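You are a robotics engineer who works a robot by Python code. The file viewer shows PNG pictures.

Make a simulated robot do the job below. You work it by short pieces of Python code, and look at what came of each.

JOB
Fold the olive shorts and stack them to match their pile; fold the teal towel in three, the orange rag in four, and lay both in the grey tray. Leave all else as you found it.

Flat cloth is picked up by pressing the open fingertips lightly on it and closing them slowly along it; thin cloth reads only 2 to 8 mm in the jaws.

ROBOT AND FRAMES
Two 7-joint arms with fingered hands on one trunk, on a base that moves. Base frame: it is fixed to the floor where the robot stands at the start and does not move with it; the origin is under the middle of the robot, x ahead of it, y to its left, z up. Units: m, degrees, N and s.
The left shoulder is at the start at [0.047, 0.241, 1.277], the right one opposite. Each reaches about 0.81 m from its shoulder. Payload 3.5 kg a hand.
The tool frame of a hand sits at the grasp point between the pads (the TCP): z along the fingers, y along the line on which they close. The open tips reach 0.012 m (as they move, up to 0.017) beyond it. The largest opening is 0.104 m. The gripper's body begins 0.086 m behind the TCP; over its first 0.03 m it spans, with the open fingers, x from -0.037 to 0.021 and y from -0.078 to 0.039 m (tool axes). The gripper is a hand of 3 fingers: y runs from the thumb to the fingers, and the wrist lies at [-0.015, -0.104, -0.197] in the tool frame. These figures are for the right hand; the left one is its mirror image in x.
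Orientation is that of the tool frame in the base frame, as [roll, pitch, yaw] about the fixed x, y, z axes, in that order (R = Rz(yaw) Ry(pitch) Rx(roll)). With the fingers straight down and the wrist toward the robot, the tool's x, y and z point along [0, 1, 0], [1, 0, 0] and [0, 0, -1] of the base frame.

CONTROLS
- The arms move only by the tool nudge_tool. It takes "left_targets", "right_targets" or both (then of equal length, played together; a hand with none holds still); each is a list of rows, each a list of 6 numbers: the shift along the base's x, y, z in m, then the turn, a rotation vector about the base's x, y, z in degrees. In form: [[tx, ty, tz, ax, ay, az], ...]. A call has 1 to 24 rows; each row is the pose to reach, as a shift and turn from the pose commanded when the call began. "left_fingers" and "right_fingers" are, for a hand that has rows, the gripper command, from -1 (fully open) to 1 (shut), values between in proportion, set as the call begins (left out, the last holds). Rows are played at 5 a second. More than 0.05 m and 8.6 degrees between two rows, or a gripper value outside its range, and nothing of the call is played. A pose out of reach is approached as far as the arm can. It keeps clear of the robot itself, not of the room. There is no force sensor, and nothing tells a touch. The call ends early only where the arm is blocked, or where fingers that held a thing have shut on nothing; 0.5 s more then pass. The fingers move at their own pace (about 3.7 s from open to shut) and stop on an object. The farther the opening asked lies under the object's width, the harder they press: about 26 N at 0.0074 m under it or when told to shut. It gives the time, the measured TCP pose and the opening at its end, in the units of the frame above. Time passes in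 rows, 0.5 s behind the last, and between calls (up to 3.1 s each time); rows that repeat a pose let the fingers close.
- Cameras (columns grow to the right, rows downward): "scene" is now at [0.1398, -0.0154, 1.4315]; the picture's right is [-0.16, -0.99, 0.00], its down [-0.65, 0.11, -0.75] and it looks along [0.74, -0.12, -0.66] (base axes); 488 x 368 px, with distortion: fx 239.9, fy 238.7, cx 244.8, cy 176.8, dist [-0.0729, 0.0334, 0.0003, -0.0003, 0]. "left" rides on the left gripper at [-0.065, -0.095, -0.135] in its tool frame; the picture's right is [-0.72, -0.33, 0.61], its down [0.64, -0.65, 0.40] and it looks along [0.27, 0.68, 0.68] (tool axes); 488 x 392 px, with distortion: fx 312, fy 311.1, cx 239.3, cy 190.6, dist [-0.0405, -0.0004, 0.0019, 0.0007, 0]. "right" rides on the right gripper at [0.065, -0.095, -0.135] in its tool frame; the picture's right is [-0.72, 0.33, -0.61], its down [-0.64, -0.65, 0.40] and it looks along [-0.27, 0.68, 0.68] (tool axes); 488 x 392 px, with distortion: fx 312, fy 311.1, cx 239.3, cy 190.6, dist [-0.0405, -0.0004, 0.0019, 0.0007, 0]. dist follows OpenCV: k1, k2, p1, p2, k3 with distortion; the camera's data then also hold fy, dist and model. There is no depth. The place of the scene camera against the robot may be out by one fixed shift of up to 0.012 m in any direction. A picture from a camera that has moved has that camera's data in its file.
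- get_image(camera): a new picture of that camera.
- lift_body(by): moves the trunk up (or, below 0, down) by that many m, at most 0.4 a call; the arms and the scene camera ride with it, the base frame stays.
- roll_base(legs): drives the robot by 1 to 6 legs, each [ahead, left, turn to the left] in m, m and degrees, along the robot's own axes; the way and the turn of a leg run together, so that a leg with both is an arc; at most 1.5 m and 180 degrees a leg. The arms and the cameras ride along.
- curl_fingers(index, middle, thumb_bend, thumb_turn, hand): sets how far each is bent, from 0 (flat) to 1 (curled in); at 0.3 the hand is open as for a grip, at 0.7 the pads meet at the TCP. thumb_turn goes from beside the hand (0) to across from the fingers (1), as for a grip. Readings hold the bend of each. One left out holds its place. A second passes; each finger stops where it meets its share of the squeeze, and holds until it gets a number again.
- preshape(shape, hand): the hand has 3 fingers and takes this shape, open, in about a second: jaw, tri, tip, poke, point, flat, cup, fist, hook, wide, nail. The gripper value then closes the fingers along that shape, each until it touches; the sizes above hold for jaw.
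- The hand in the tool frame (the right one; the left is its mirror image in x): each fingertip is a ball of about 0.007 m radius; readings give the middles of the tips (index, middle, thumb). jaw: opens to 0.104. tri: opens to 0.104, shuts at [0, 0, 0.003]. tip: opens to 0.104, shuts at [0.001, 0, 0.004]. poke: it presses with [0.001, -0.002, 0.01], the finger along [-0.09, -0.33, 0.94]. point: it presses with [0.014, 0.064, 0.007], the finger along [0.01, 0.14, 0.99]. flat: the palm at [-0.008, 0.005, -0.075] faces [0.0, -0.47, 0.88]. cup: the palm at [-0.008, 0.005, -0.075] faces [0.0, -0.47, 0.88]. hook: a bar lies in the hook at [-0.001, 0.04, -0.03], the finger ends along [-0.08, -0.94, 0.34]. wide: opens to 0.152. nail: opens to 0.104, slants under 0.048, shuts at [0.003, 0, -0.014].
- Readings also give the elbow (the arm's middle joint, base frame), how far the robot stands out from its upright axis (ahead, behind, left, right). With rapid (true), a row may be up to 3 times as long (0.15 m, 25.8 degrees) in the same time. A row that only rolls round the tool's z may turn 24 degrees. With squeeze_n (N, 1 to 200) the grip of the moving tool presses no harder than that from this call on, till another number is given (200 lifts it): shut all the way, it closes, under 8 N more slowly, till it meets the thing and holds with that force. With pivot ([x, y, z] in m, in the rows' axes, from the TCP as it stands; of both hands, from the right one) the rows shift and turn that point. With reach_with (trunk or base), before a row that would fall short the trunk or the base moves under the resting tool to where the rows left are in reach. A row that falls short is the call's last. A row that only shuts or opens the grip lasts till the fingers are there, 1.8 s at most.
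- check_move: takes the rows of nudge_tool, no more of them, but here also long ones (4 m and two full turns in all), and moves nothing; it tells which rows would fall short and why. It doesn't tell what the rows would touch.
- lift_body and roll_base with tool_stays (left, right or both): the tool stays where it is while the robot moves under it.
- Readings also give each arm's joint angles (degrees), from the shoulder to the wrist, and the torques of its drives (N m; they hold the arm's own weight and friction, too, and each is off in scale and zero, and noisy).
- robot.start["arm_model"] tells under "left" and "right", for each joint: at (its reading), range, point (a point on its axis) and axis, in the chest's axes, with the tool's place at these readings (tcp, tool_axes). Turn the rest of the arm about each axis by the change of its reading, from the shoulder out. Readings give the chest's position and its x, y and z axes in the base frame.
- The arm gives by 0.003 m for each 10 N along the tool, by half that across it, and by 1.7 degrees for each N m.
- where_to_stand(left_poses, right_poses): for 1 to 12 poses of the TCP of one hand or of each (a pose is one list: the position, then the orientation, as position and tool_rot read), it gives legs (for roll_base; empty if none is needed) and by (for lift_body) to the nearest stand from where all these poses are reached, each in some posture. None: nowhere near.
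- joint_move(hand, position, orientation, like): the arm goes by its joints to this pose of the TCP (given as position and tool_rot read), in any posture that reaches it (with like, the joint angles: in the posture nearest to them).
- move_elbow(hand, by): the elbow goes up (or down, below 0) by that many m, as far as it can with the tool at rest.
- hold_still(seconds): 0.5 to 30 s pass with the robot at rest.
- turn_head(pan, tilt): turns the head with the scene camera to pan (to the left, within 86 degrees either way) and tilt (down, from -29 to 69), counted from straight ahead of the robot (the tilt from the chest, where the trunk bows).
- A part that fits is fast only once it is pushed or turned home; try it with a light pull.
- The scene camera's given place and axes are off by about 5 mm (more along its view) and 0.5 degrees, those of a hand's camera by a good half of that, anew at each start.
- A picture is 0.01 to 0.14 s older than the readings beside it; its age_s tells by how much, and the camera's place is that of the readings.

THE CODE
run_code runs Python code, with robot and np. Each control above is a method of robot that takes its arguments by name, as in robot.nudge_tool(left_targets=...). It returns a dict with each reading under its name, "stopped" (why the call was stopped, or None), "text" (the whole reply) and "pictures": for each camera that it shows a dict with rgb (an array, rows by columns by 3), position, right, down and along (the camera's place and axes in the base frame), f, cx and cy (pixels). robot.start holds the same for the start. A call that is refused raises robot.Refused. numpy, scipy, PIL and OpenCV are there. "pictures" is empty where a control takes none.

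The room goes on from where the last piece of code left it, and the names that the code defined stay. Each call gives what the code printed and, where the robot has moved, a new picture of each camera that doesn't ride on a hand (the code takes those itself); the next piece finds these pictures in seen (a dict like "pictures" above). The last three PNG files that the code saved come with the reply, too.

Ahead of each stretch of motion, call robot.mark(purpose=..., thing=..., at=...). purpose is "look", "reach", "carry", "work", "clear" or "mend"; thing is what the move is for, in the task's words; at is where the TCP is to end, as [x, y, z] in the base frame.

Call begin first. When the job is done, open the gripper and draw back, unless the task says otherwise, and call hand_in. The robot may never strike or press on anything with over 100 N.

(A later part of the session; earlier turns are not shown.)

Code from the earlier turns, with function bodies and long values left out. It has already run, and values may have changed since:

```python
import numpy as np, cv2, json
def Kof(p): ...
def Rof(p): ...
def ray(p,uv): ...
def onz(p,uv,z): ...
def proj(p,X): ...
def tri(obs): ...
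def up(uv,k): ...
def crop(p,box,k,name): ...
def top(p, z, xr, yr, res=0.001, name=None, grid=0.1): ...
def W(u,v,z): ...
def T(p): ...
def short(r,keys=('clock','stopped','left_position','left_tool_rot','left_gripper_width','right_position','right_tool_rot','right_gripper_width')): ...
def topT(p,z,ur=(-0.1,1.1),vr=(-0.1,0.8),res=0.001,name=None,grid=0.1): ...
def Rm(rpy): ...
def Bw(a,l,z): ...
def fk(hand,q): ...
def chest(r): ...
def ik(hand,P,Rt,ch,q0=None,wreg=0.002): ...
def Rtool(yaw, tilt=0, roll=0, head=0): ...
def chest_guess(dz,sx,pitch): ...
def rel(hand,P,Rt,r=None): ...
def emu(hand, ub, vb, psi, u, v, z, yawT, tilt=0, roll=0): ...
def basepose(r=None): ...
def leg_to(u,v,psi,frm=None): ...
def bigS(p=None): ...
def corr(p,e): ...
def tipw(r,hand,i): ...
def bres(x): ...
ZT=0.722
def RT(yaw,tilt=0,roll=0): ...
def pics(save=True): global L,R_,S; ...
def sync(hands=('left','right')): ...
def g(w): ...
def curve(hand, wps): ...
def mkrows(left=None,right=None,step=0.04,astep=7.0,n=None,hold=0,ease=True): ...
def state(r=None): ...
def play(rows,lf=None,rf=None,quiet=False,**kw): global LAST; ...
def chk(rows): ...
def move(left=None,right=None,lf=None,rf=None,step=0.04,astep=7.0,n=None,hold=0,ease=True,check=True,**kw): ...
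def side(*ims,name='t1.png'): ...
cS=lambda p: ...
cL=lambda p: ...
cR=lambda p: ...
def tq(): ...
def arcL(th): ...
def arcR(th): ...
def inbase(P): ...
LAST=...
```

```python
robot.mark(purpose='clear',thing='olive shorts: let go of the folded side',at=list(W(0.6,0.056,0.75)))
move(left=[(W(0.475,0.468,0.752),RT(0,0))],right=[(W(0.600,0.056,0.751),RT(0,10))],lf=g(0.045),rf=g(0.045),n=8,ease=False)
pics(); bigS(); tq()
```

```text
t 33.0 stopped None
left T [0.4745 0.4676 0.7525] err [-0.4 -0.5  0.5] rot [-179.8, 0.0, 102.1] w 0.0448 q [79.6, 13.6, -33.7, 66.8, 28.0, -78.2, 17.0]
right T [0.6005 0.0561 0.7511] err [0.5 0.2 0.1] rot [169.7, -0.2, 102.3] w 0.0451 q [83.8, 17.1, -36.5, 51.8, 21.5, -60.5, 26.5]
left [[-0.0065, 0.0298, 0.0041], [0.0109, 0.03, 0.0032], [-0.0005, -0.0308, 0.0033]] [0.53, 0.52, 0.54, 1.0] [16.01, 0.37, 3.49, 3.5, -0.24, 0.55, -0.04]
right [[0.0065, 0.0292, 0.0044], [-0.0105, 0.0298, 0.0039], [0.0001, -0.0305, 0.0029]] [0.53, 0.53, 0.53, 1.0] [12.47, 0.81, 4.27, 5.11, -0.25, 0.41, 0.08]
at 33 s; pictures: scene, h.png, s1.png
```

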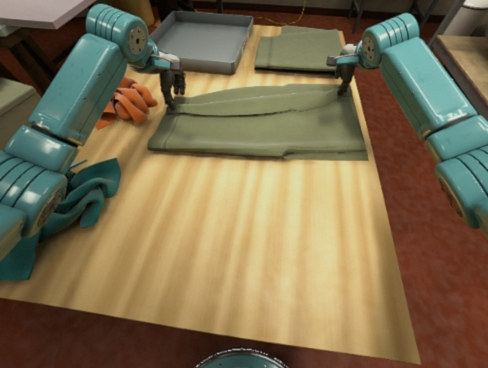

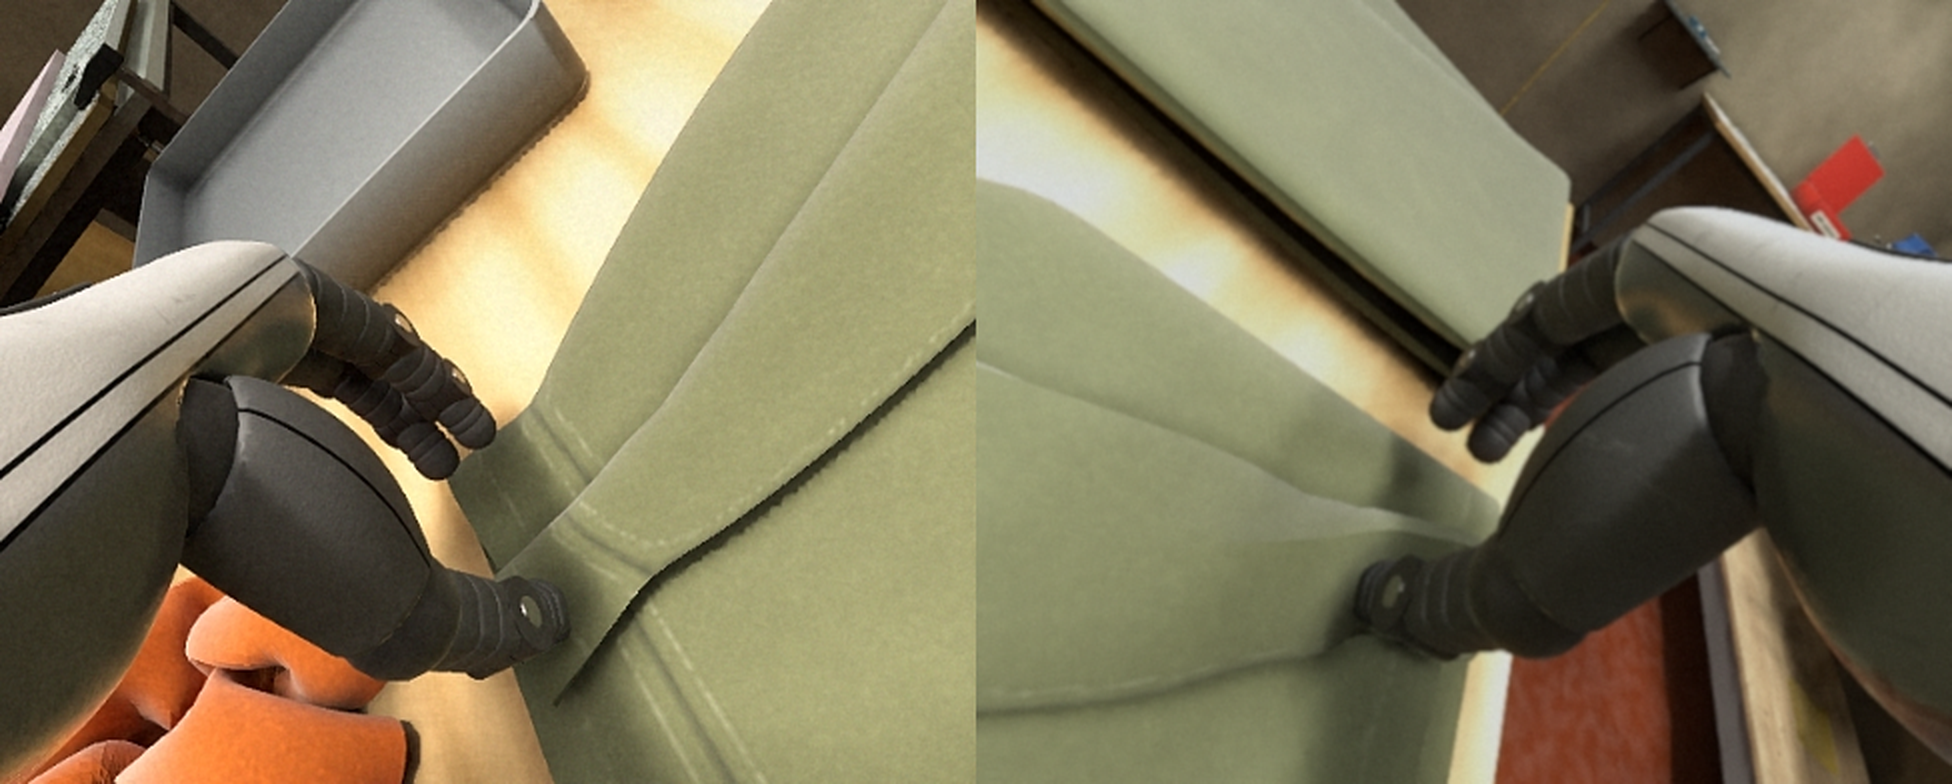

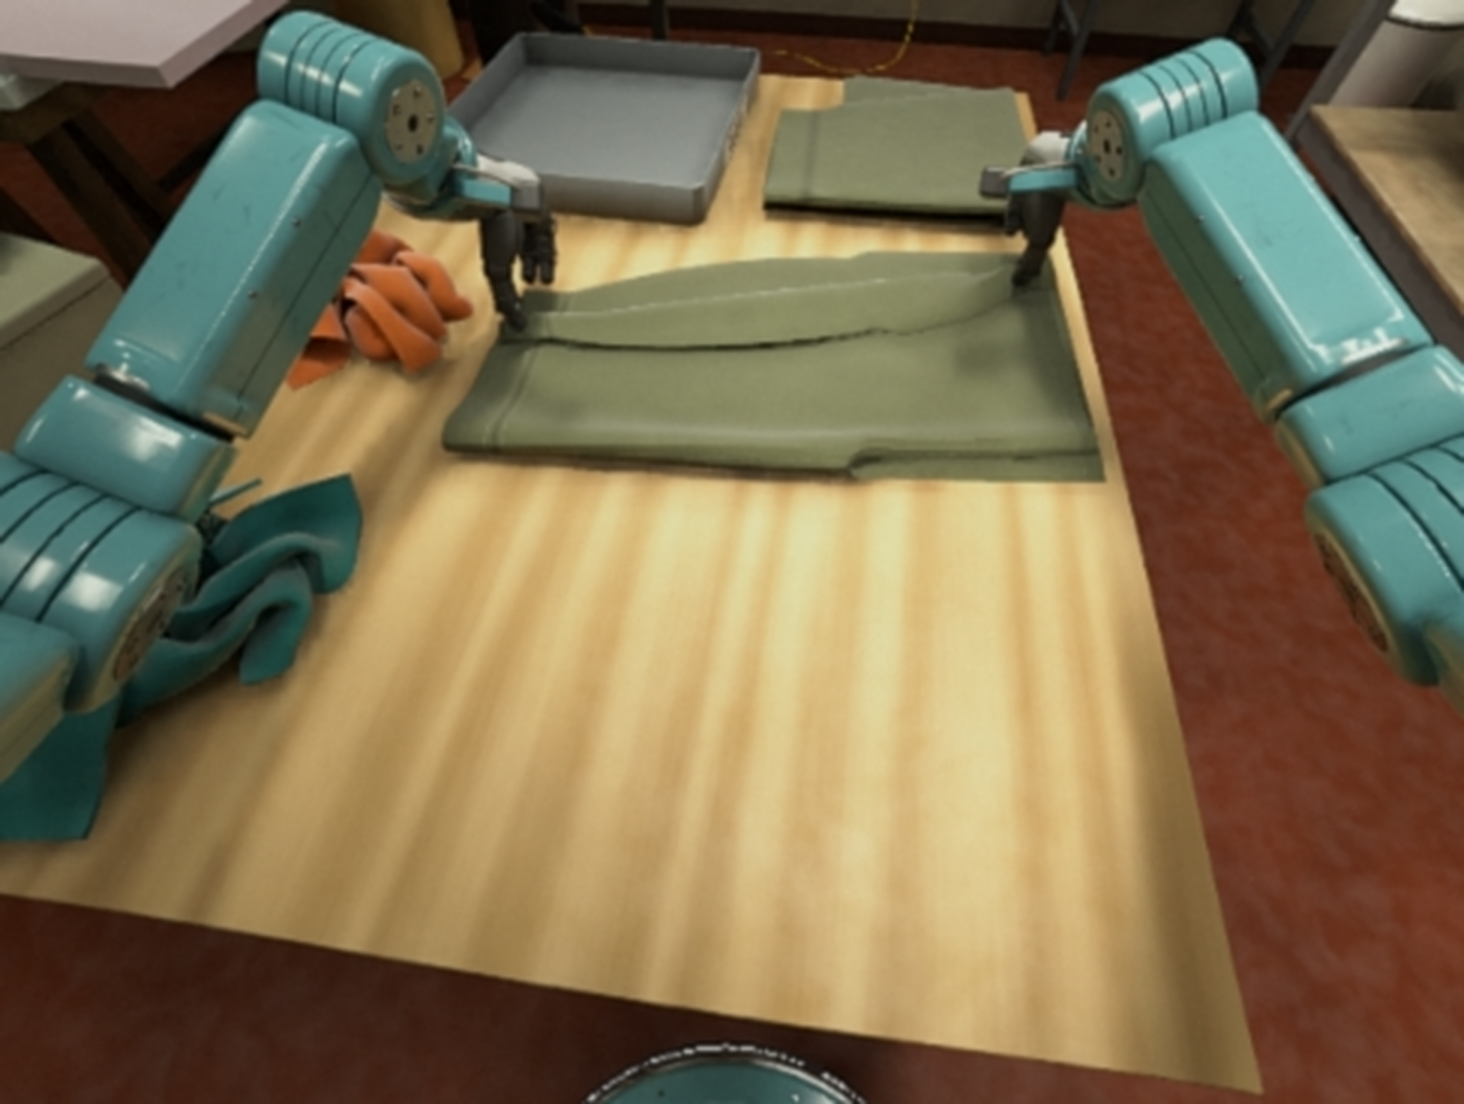

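```python
robot.mark(purpose='work',thing='olive shorts: smooth the turned-back seam flat',at=list(W(0.66,0.056,0.79)))
move(left=[(W(0.505,0.468,0.754),RT(0,8)),(W(0.54,0.468,0.760),RT(0,16)),(W(0.55,0.468,0.80),RT(0,20))],
     right=[(W(0.625,0.056,0.756),RT(0,20)),(W(0.655,0.056,0.765),RT(0,29)),(W(0.665,0.056,0.805),RT(0,32))],step=0.015)
pics(); bigS()
```

```text
t 35.3 stopped None
left T [0.5504 0.4678 0.8005] err [ 0.4 -0.2  0.5] rot [160.2, -0.2, 102.2] w 0.0448 q [81.9, 10.9, -32.6, 60.3, 20.8, -56.7, 16.9]
right T [0.6652 0.0562 0.8054] err [0.2 0.2 0.4] rot [148.0, -0.1, 102.4] w 0.0451 q [85.4, 14.9, -35.9, 45.2, 6.6, -37.7, 34.6]
at 35 s; pictures: scene, h.png, s1.png
```

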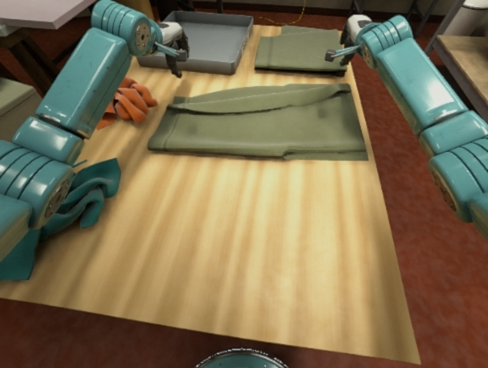

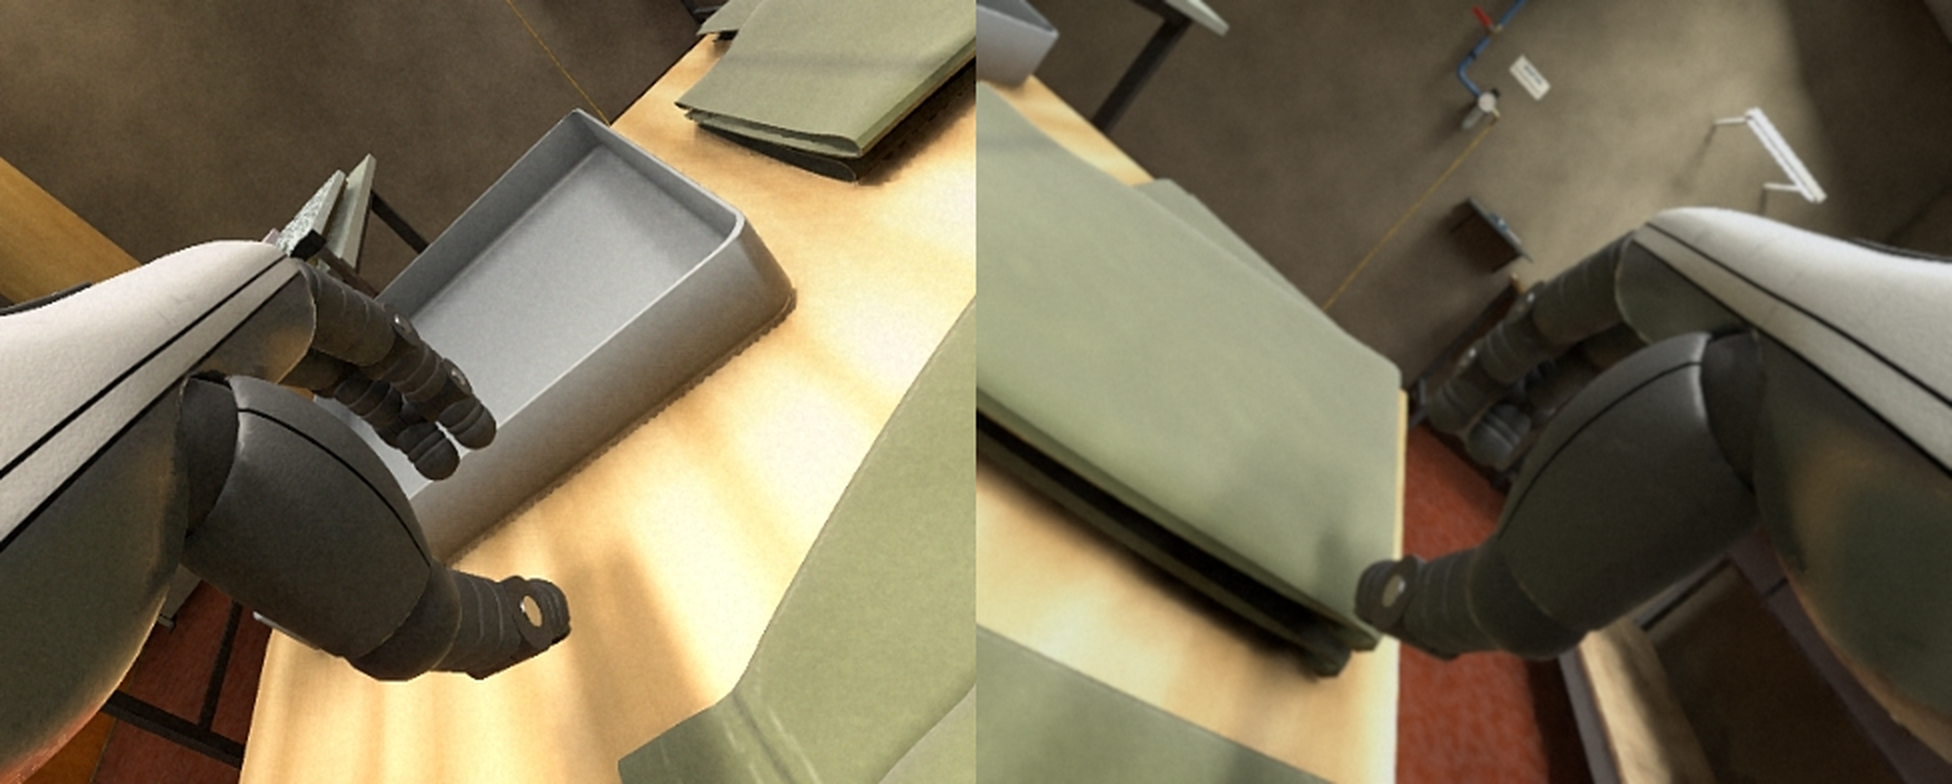

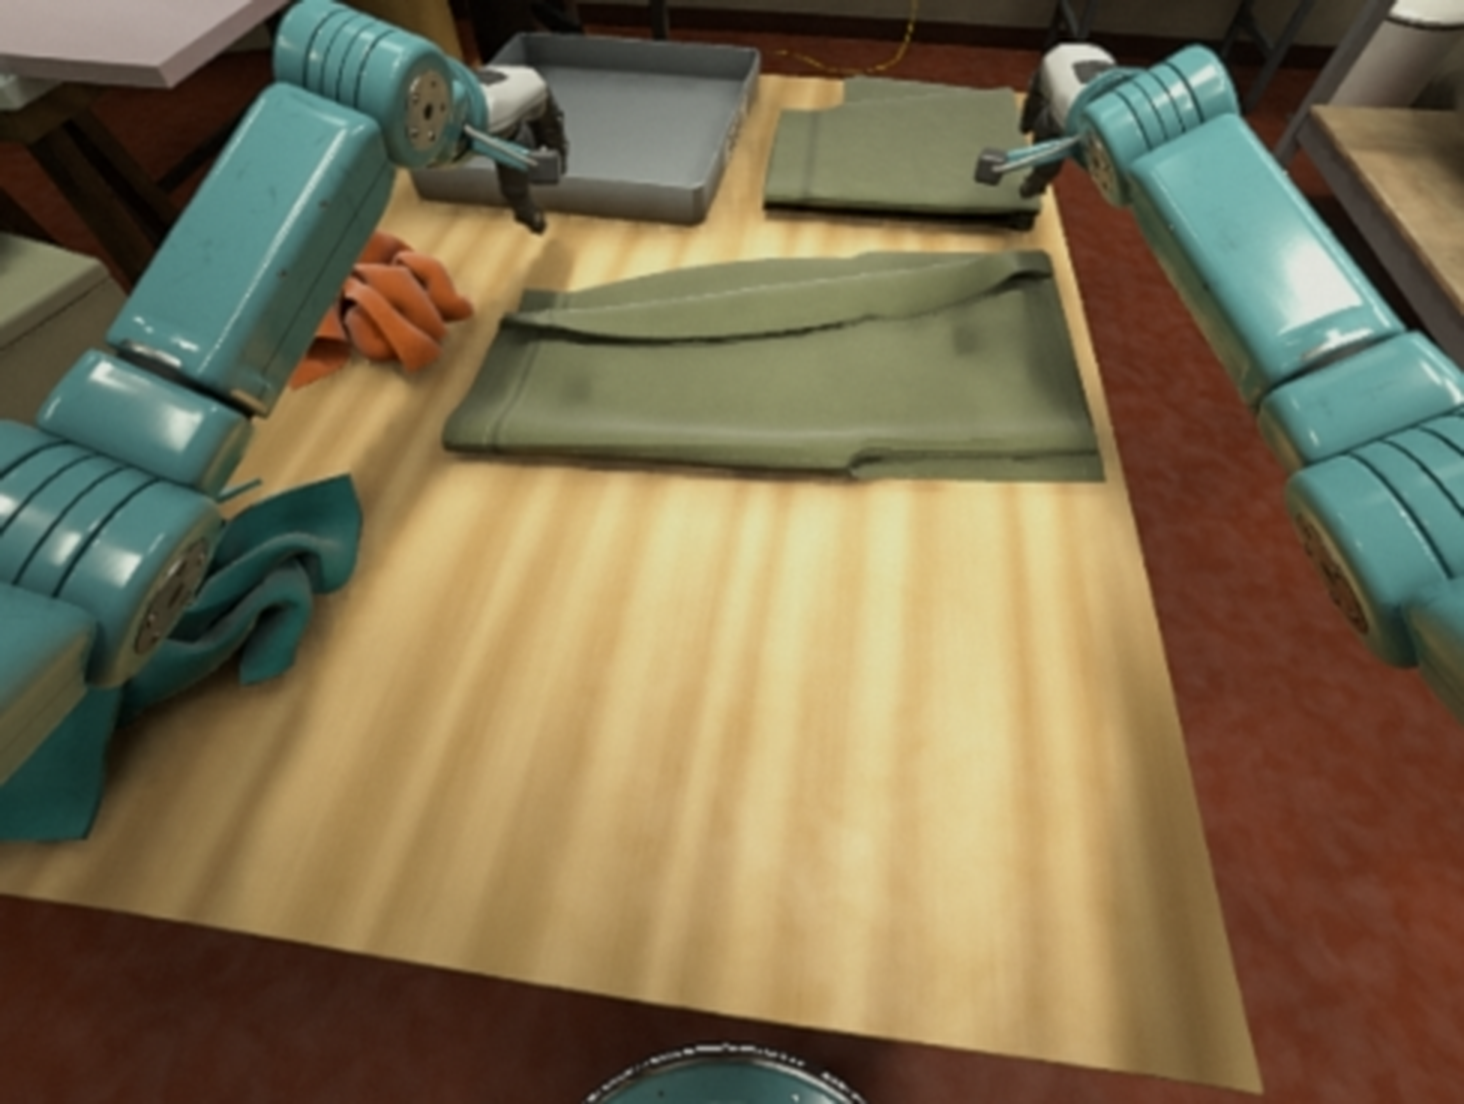

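```python
for z in (0.735,0.75):
    print('edge',[T(onz(S,up(a,3),z))[:2].round(3).tolist() for a in [(505,320),(600,338),(700,336),(850,321),(950,298),(1020,268)]])
    print('crest',[T(onz(S,up(a,3),z))[:2].round(3).tolist() for a in [(520,312),(700,295),(850,278),(960,262),(1010,252)]])
topT(S,0.728,(0.2,0.8),(-0.05,0.6),0.0007,name='t1.png',grid=0.05)
crop(S,(140,70,380,170),6,'c1.png')
```

```text
edge [[0.462, 0.493], [0.45, 0.407], [0.464, 0.326], [0.501, 0.204], [0.546, 0.119], [0.601, 0.053]]
crest [[0.474, 0.484], [0.517, 0.335], [0.561, 0.207], [0.602, 0.107], [0.626, 0.06]]
edge [[0.445, 0.483], [0.433, 0.4], [0.446, 0.322], [0.482, 0.205], [0.525, 0.123], [0.578, 0.06]]
crest [[0.456, 0.474], [0.498, 0.331], [0.54, 0.208], [0.579, 0.112], [0.602, 0.066]]
at 35 s; pictures: t1.png, c1.png
```

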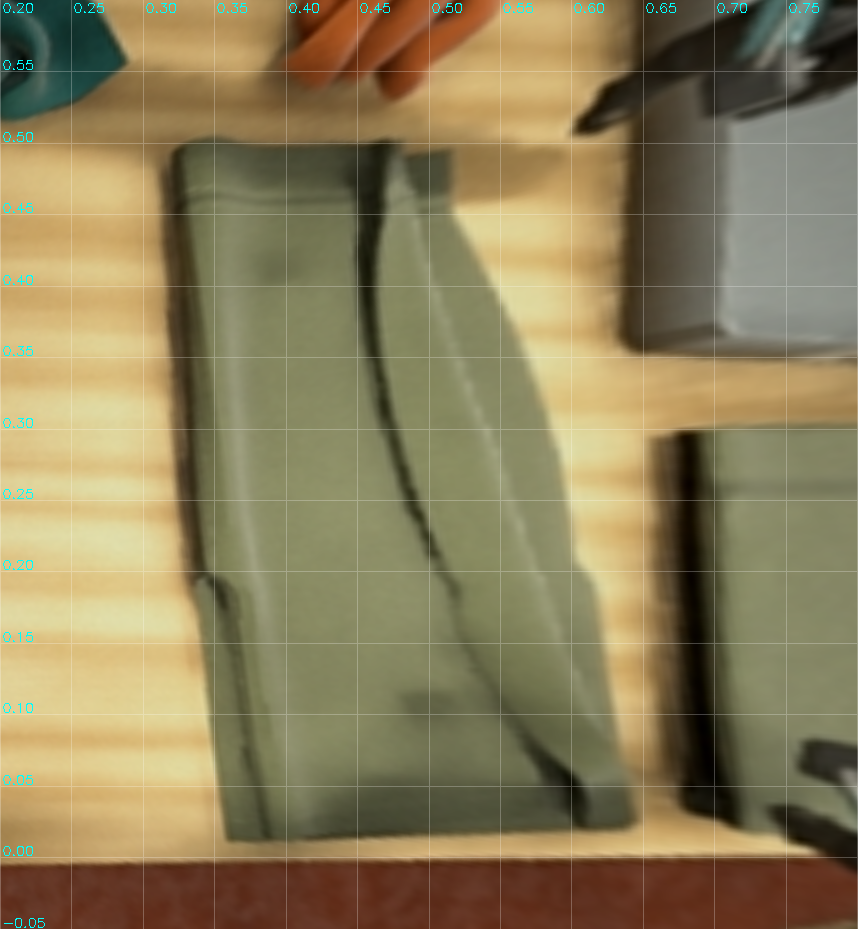

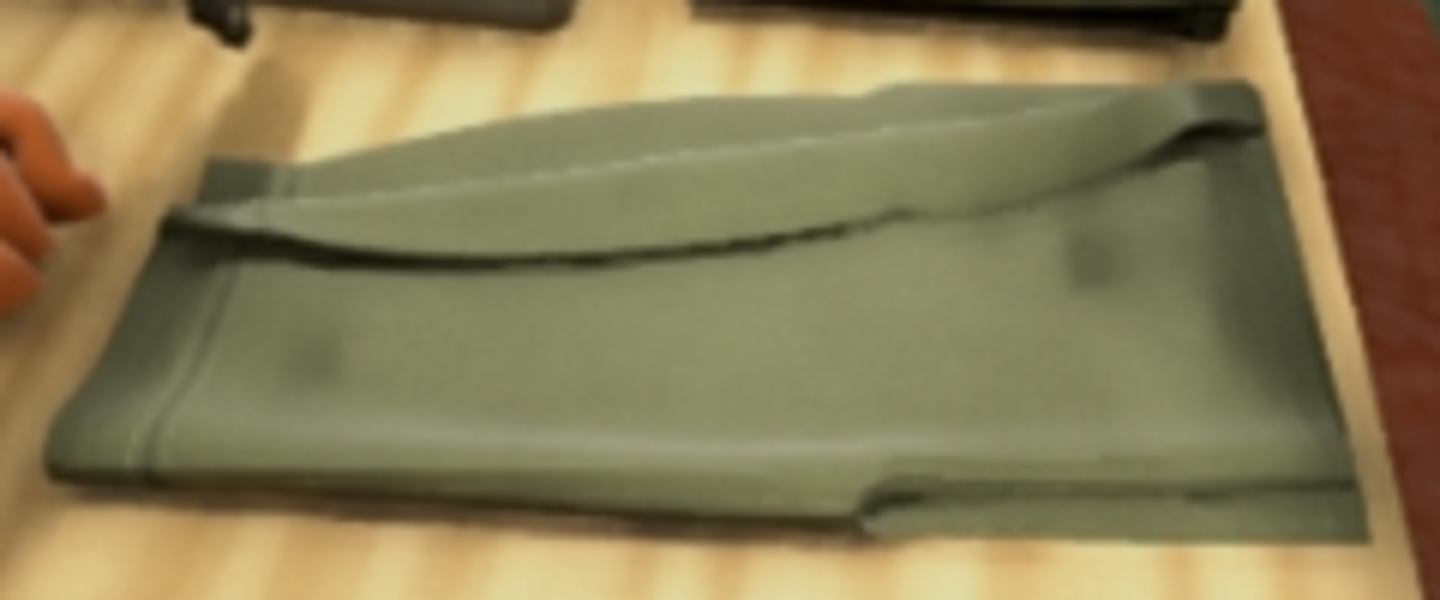

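```python
def tcp_for_tip(Pt,R,tip): return np.array(Pt)-R@np.array(tip)
THB=[0,-0.043,0.003]
Rl=RT(0,28);Rr=RT(0,30)
tl=lambda u,v,z: tcp_for_tip(W(u,v,z),Rl,THB); tr=lambda u,v,z: tcp_for_tip(W(u,v,z),Rr,THB)
robot.mark(purpose='mend',thing='olive shorts: turn the folded-back seam flat',at=list(tr(0.635,0.07,0.745)))
move(left=[(tl(0.43,0.44,0.785),Rl),(tl(0.405,0.43,0.742),Rl)],right=[(tr(0.55,0.065,0.785),Rr),(tr(0.525,0.07,0.741),Rr)],lf=g(0.07),rf=g(0.07),step=0.03)
pics(); bigS(); tq()
```

```text
!! clock: 37.8
left_position: [1.0088, -0.3587, 0.7822]
left_tool_rot: [151.5, -0.4, 102.2]
left_gripper_width: 0.0709
left_shape: jaw
left_bend: [0.43, 0.43, 0.42, 0.99]
left_fingertips: [[-0.005, 0.0418, 0.0041], [0.0105, 0.0417, 0.0039], [0.0003, -0.0428, 0.0028]]
left_joint angles: [62.1, 23.6, -38.7, 101.0, 7.8, -63.5, 37.6]
left_joint torques: [12.63, 0.89, 4.55, 3.29, -0.48, 0.78, -0.05]
left_elbow: [0.584, -0.291, 0.796]
right_position: [1.1997, -0.6893, 0.7759]
right_tool_rot: [149.9, 0.0, 102.3]
right_gripper_width: 0.0686
right_shape: jaw
right_bend: [0.43, 0.43, 0.44, 0.99]
right_fing
t 37.8 stopped stopped in row 6 (left hand): the arm was blocked; the commanded pose is now the measured one
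left T [0.4468 0.4326 0.7822] err [ 4.6  3.7 17.4] rot [151.5, -0.4, 102.2] w 0.0709 q [62.1, 23.6, -38.7, 101.0, 7.8, -63.5, 37.6]
right T [0.5635 0.0692 0.7759] err [ 2.9 -0.2 10.8] rot [149.9, 0.0, 102.3] w 0.0686 q [66.2, 24.4, -34.9, 84.5, 1.1, -57.9, 43.4]
left [[-0.005, 0.0418, 0.0041], [0.0105, 0.0417, 0.0039], [0.0003, -0.0428, 0.0028]] [0.43, 0.43, 0.42, 0.99] [12.63, 0.89, 4.55, 3.29, -0.48, 0.78, -0.05]
right [[0.0063, 0.0422, 0.0038], [-0.011, 0.0416, 0.0039], [0.0, -0.0422, 0.0034]] [0.43, 0.43, 0.44, 0.99] [10.51, 0.72, 5.39, 4.44, -0.5, 0.47, 0.08]
at 38 s; pictures: scene, h.png, s1.png
```

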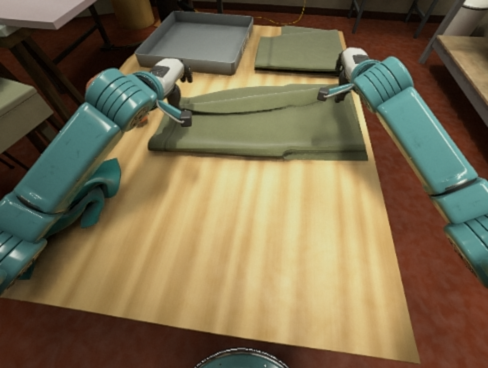

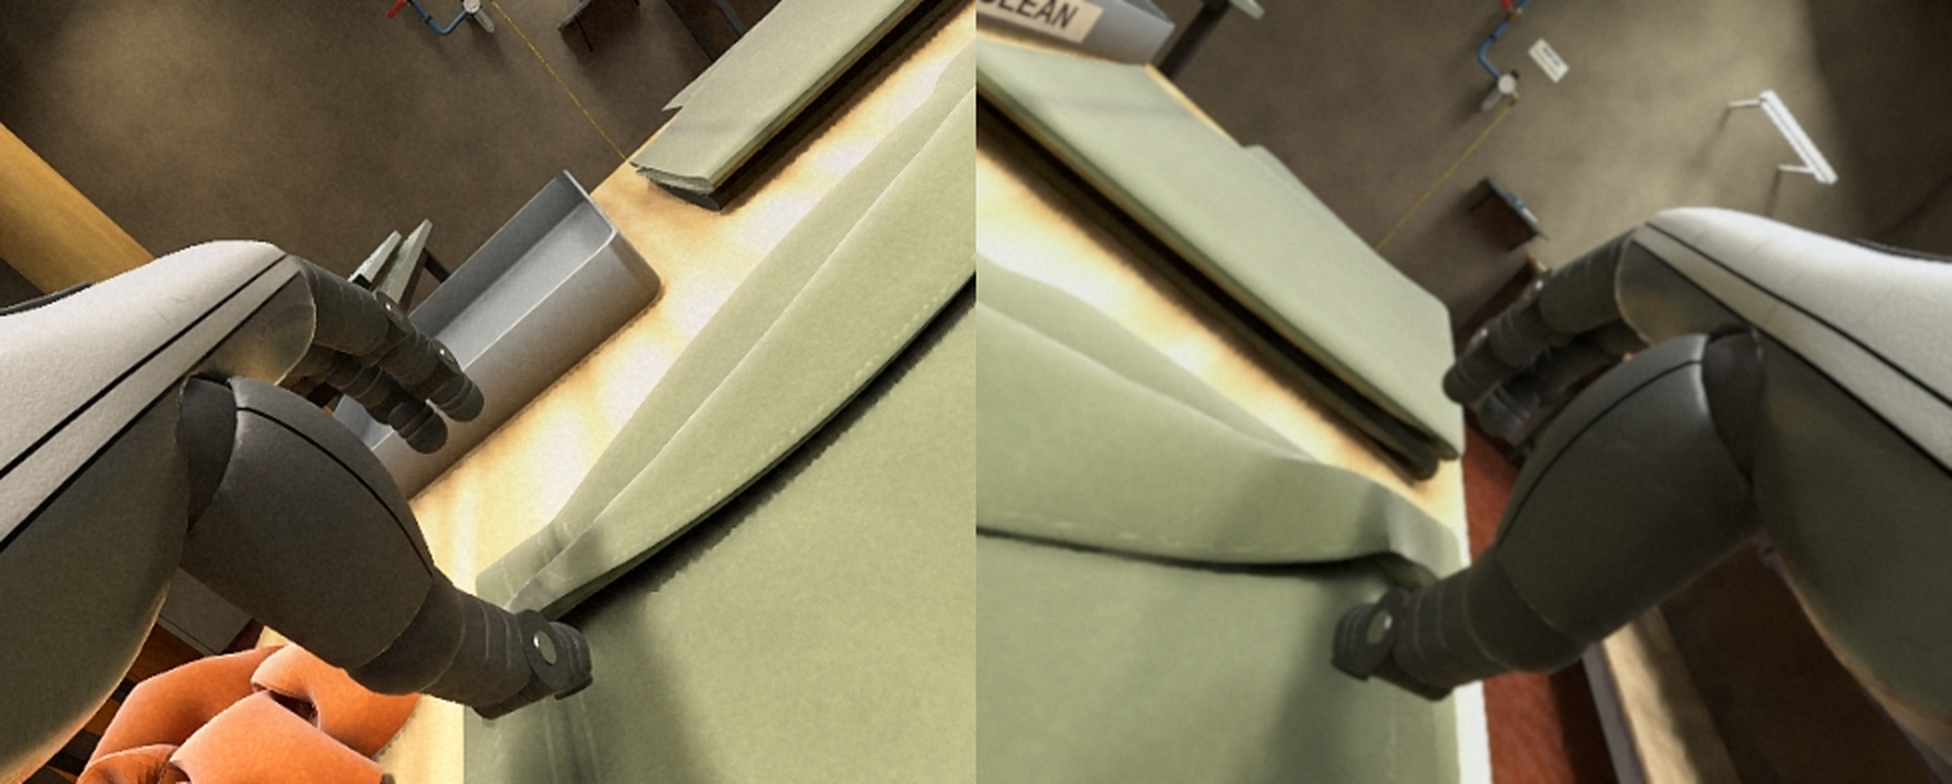

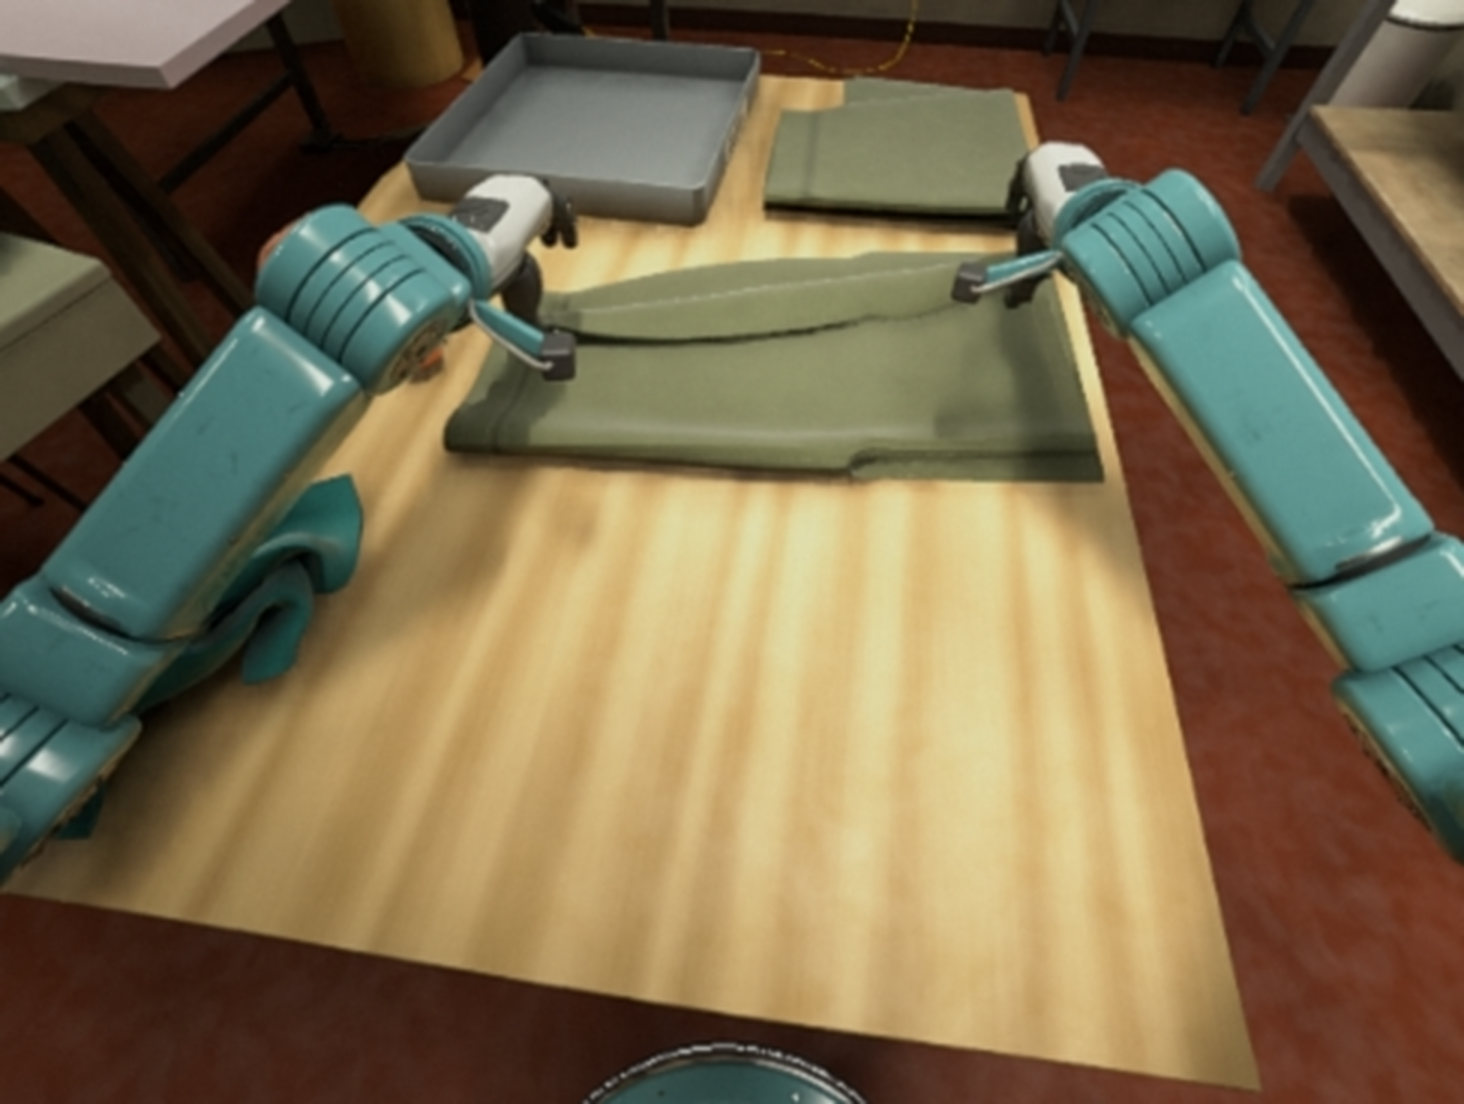

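```python
print(T(LAST['left_elbow']),T(LAST['right_elbow']))
sync()
robot.mark(purpose='mend',thing='left elbow clear of the table',at=LAST['left_position'])
LAST=robot.move_elbow(hand='left',by=0.09); state(); print(T(LAST['left_elbow']))
```

```text
[0.04592044 0.58858862 0.796     ] [ 0.15333595 -0.09760808  0.813     ]
t 39.2 stopped None
left T [0.4467 0.4322 0.782 ] err [ 0.  -0.5 -0.2] rot [151.6, -0.4, 102.3] w 0.0709 q [84.1, 37.0, -71.3, 101.0, 13.4, -59.0, 65.6]
right T [0.5636 0.0693 0.7754] err [ 0.   0.1 -0.5] rot [149.9, 0.0, 102.3] w 0.0686 q [66.1, 24.4, -34.9, 84.4, 1.1, -57.8, 43.5]
[0.06684191 0.64749781 0.887     ]
at 39 s; pictures: scene
```

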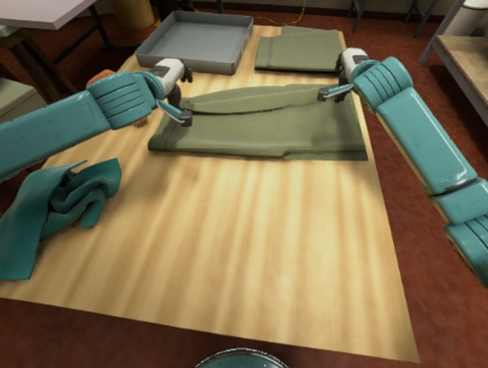

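```python
_state=state
def state(r=None):
    _state(r); r=r or LAST; print('elbows',T(r['left_elbow']).round(3),T(r['right_elbow']).round(3))
robot.mark(purpose='mend',thing='olive shorts: turn the folded-back seam flat',at=list(tr(0.635,0.07,0.755)))
move(left=[(tl(0.415,0.435,0.741),Rl),(tl(0.455,0.43,0.741),Rl),(tl(0.485,0.425,0.744),Rl)],right=[(tr(0.54,0.065,0.740),Rr),(tr(0.58,0.068,0.740),Rr),(tr(0.605,0.07,0.743),Rr)],step=0.015)
pics(); bigS()
```

```text
t 41.1 stopped None
left T [0.5213 0.4244 0.7668] err [-0.2 -0.6 -0. ] rot [152.1, 0.2, 102.3] w 0.071 q [87.9, 25.5, -72.4, 76.9, 16.5, -47.3, 60.7]
right T [0.6406 0.0695 0.7665] err [-0.1 -0.5 -0.6] rot [150.0, 0.0, 102.3] w 0.0686 q [78.7, 15.6, -35.9, 53.2, 2.7, -41.4, 38.8]
elbows [0.105 0.598 0.891] [ 0.192 -0.048  0.857]
at 41 s; pictures: scene, h.png, s1.png
```

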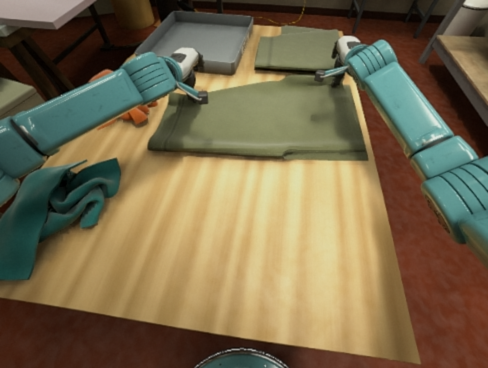

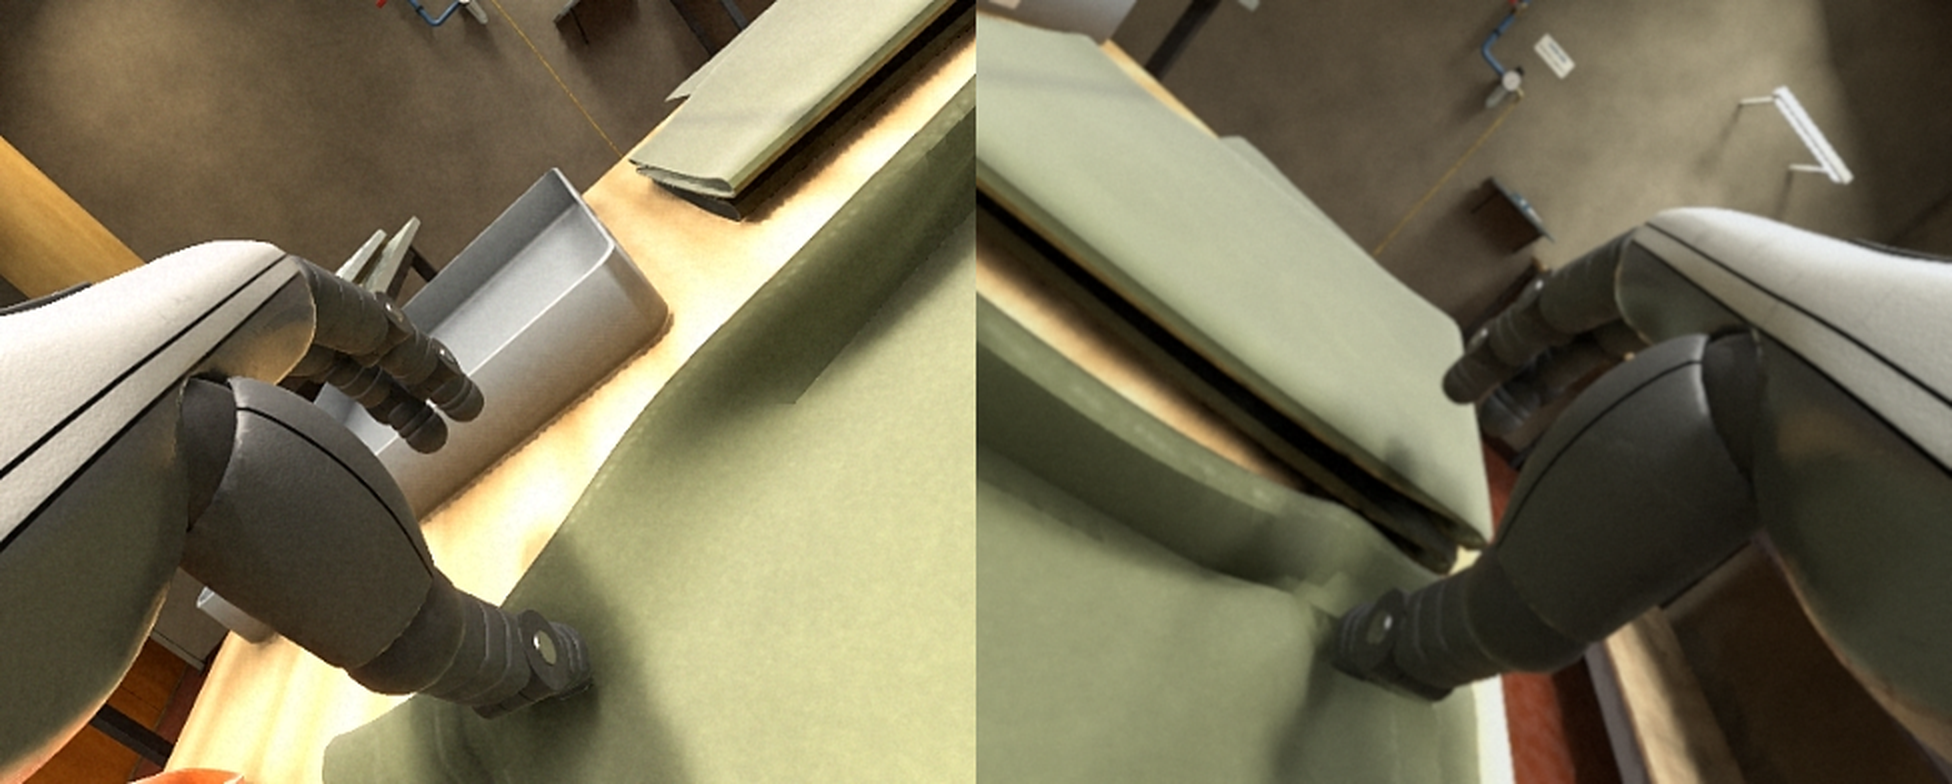

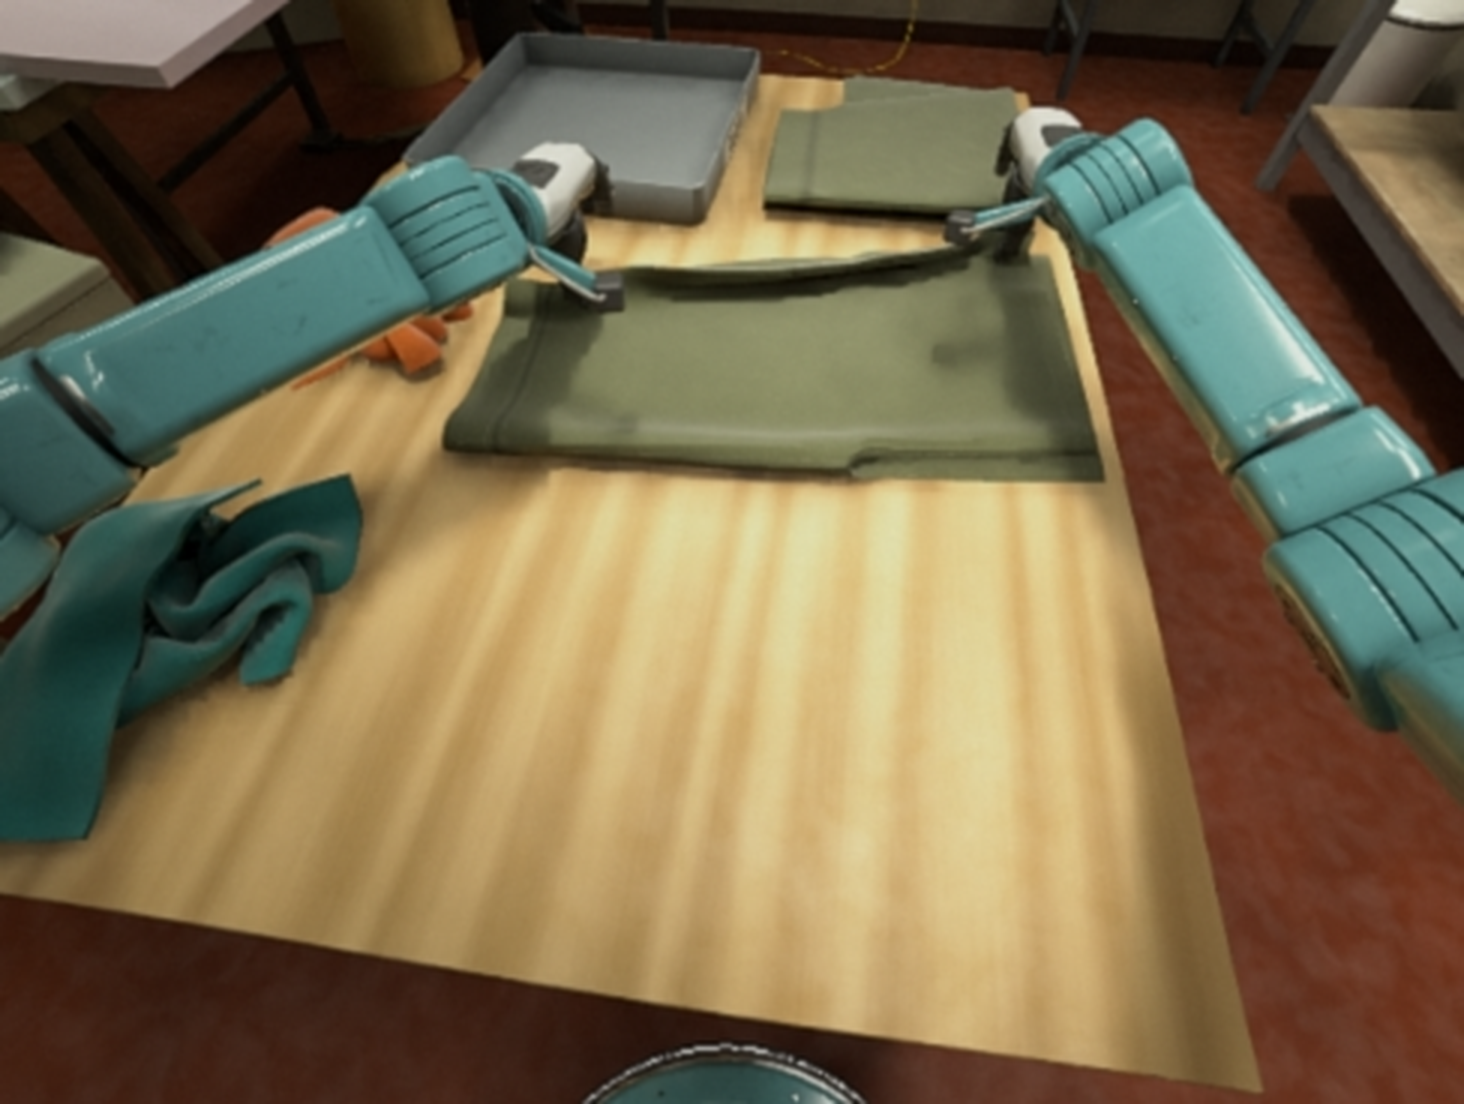

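```python
def tw(u,v,z,R): return (tcp_for_tip(W(u,v,z),R,THB),R)
move(left=[tw(0.515,0.385,0.742,RT(-6,33)),tw(0.55,0.335,0.741,RT(-12,38)),tw(0.577,0.31,0.741,RT(-14,41)),tw(0.572,0.32,0.79,RT(-12,41))],
     right=[tw(0.607,0.105,0.742,RT(3,33)),tw(0.605,0.145,0.741,RT(6,38)),tw(0.62,0.165,0.741,RT(8,41)),tw(0.615,0.15,0.79,RT(6,41))],step=0.018)
pics(); bigS()
```

```text
t 45.0 stopped None
left T [0.6013 0.3133 0.8204] err [-0.4 -0.5 -0.1] rot [138.9, 0.1, 90.3] w 0.071 q [95.6, 4.3, -77.2, 44.6, 8.8, -21.4, 65.3]
right T [0.6454 0.1535 0.82  ] err [ 0.   0.3 -0.5] rot [139.1, -0.2, 108.4] w 0.0686 q [80.0, 9.3, -37.2, 54.0, -8.8, -35.2, 45.8]
elbows [0.149 0.492 0.922] [ 0.195 -0.014  0.861]
at 45 s; pictures: scene, h.png, s1.png
```

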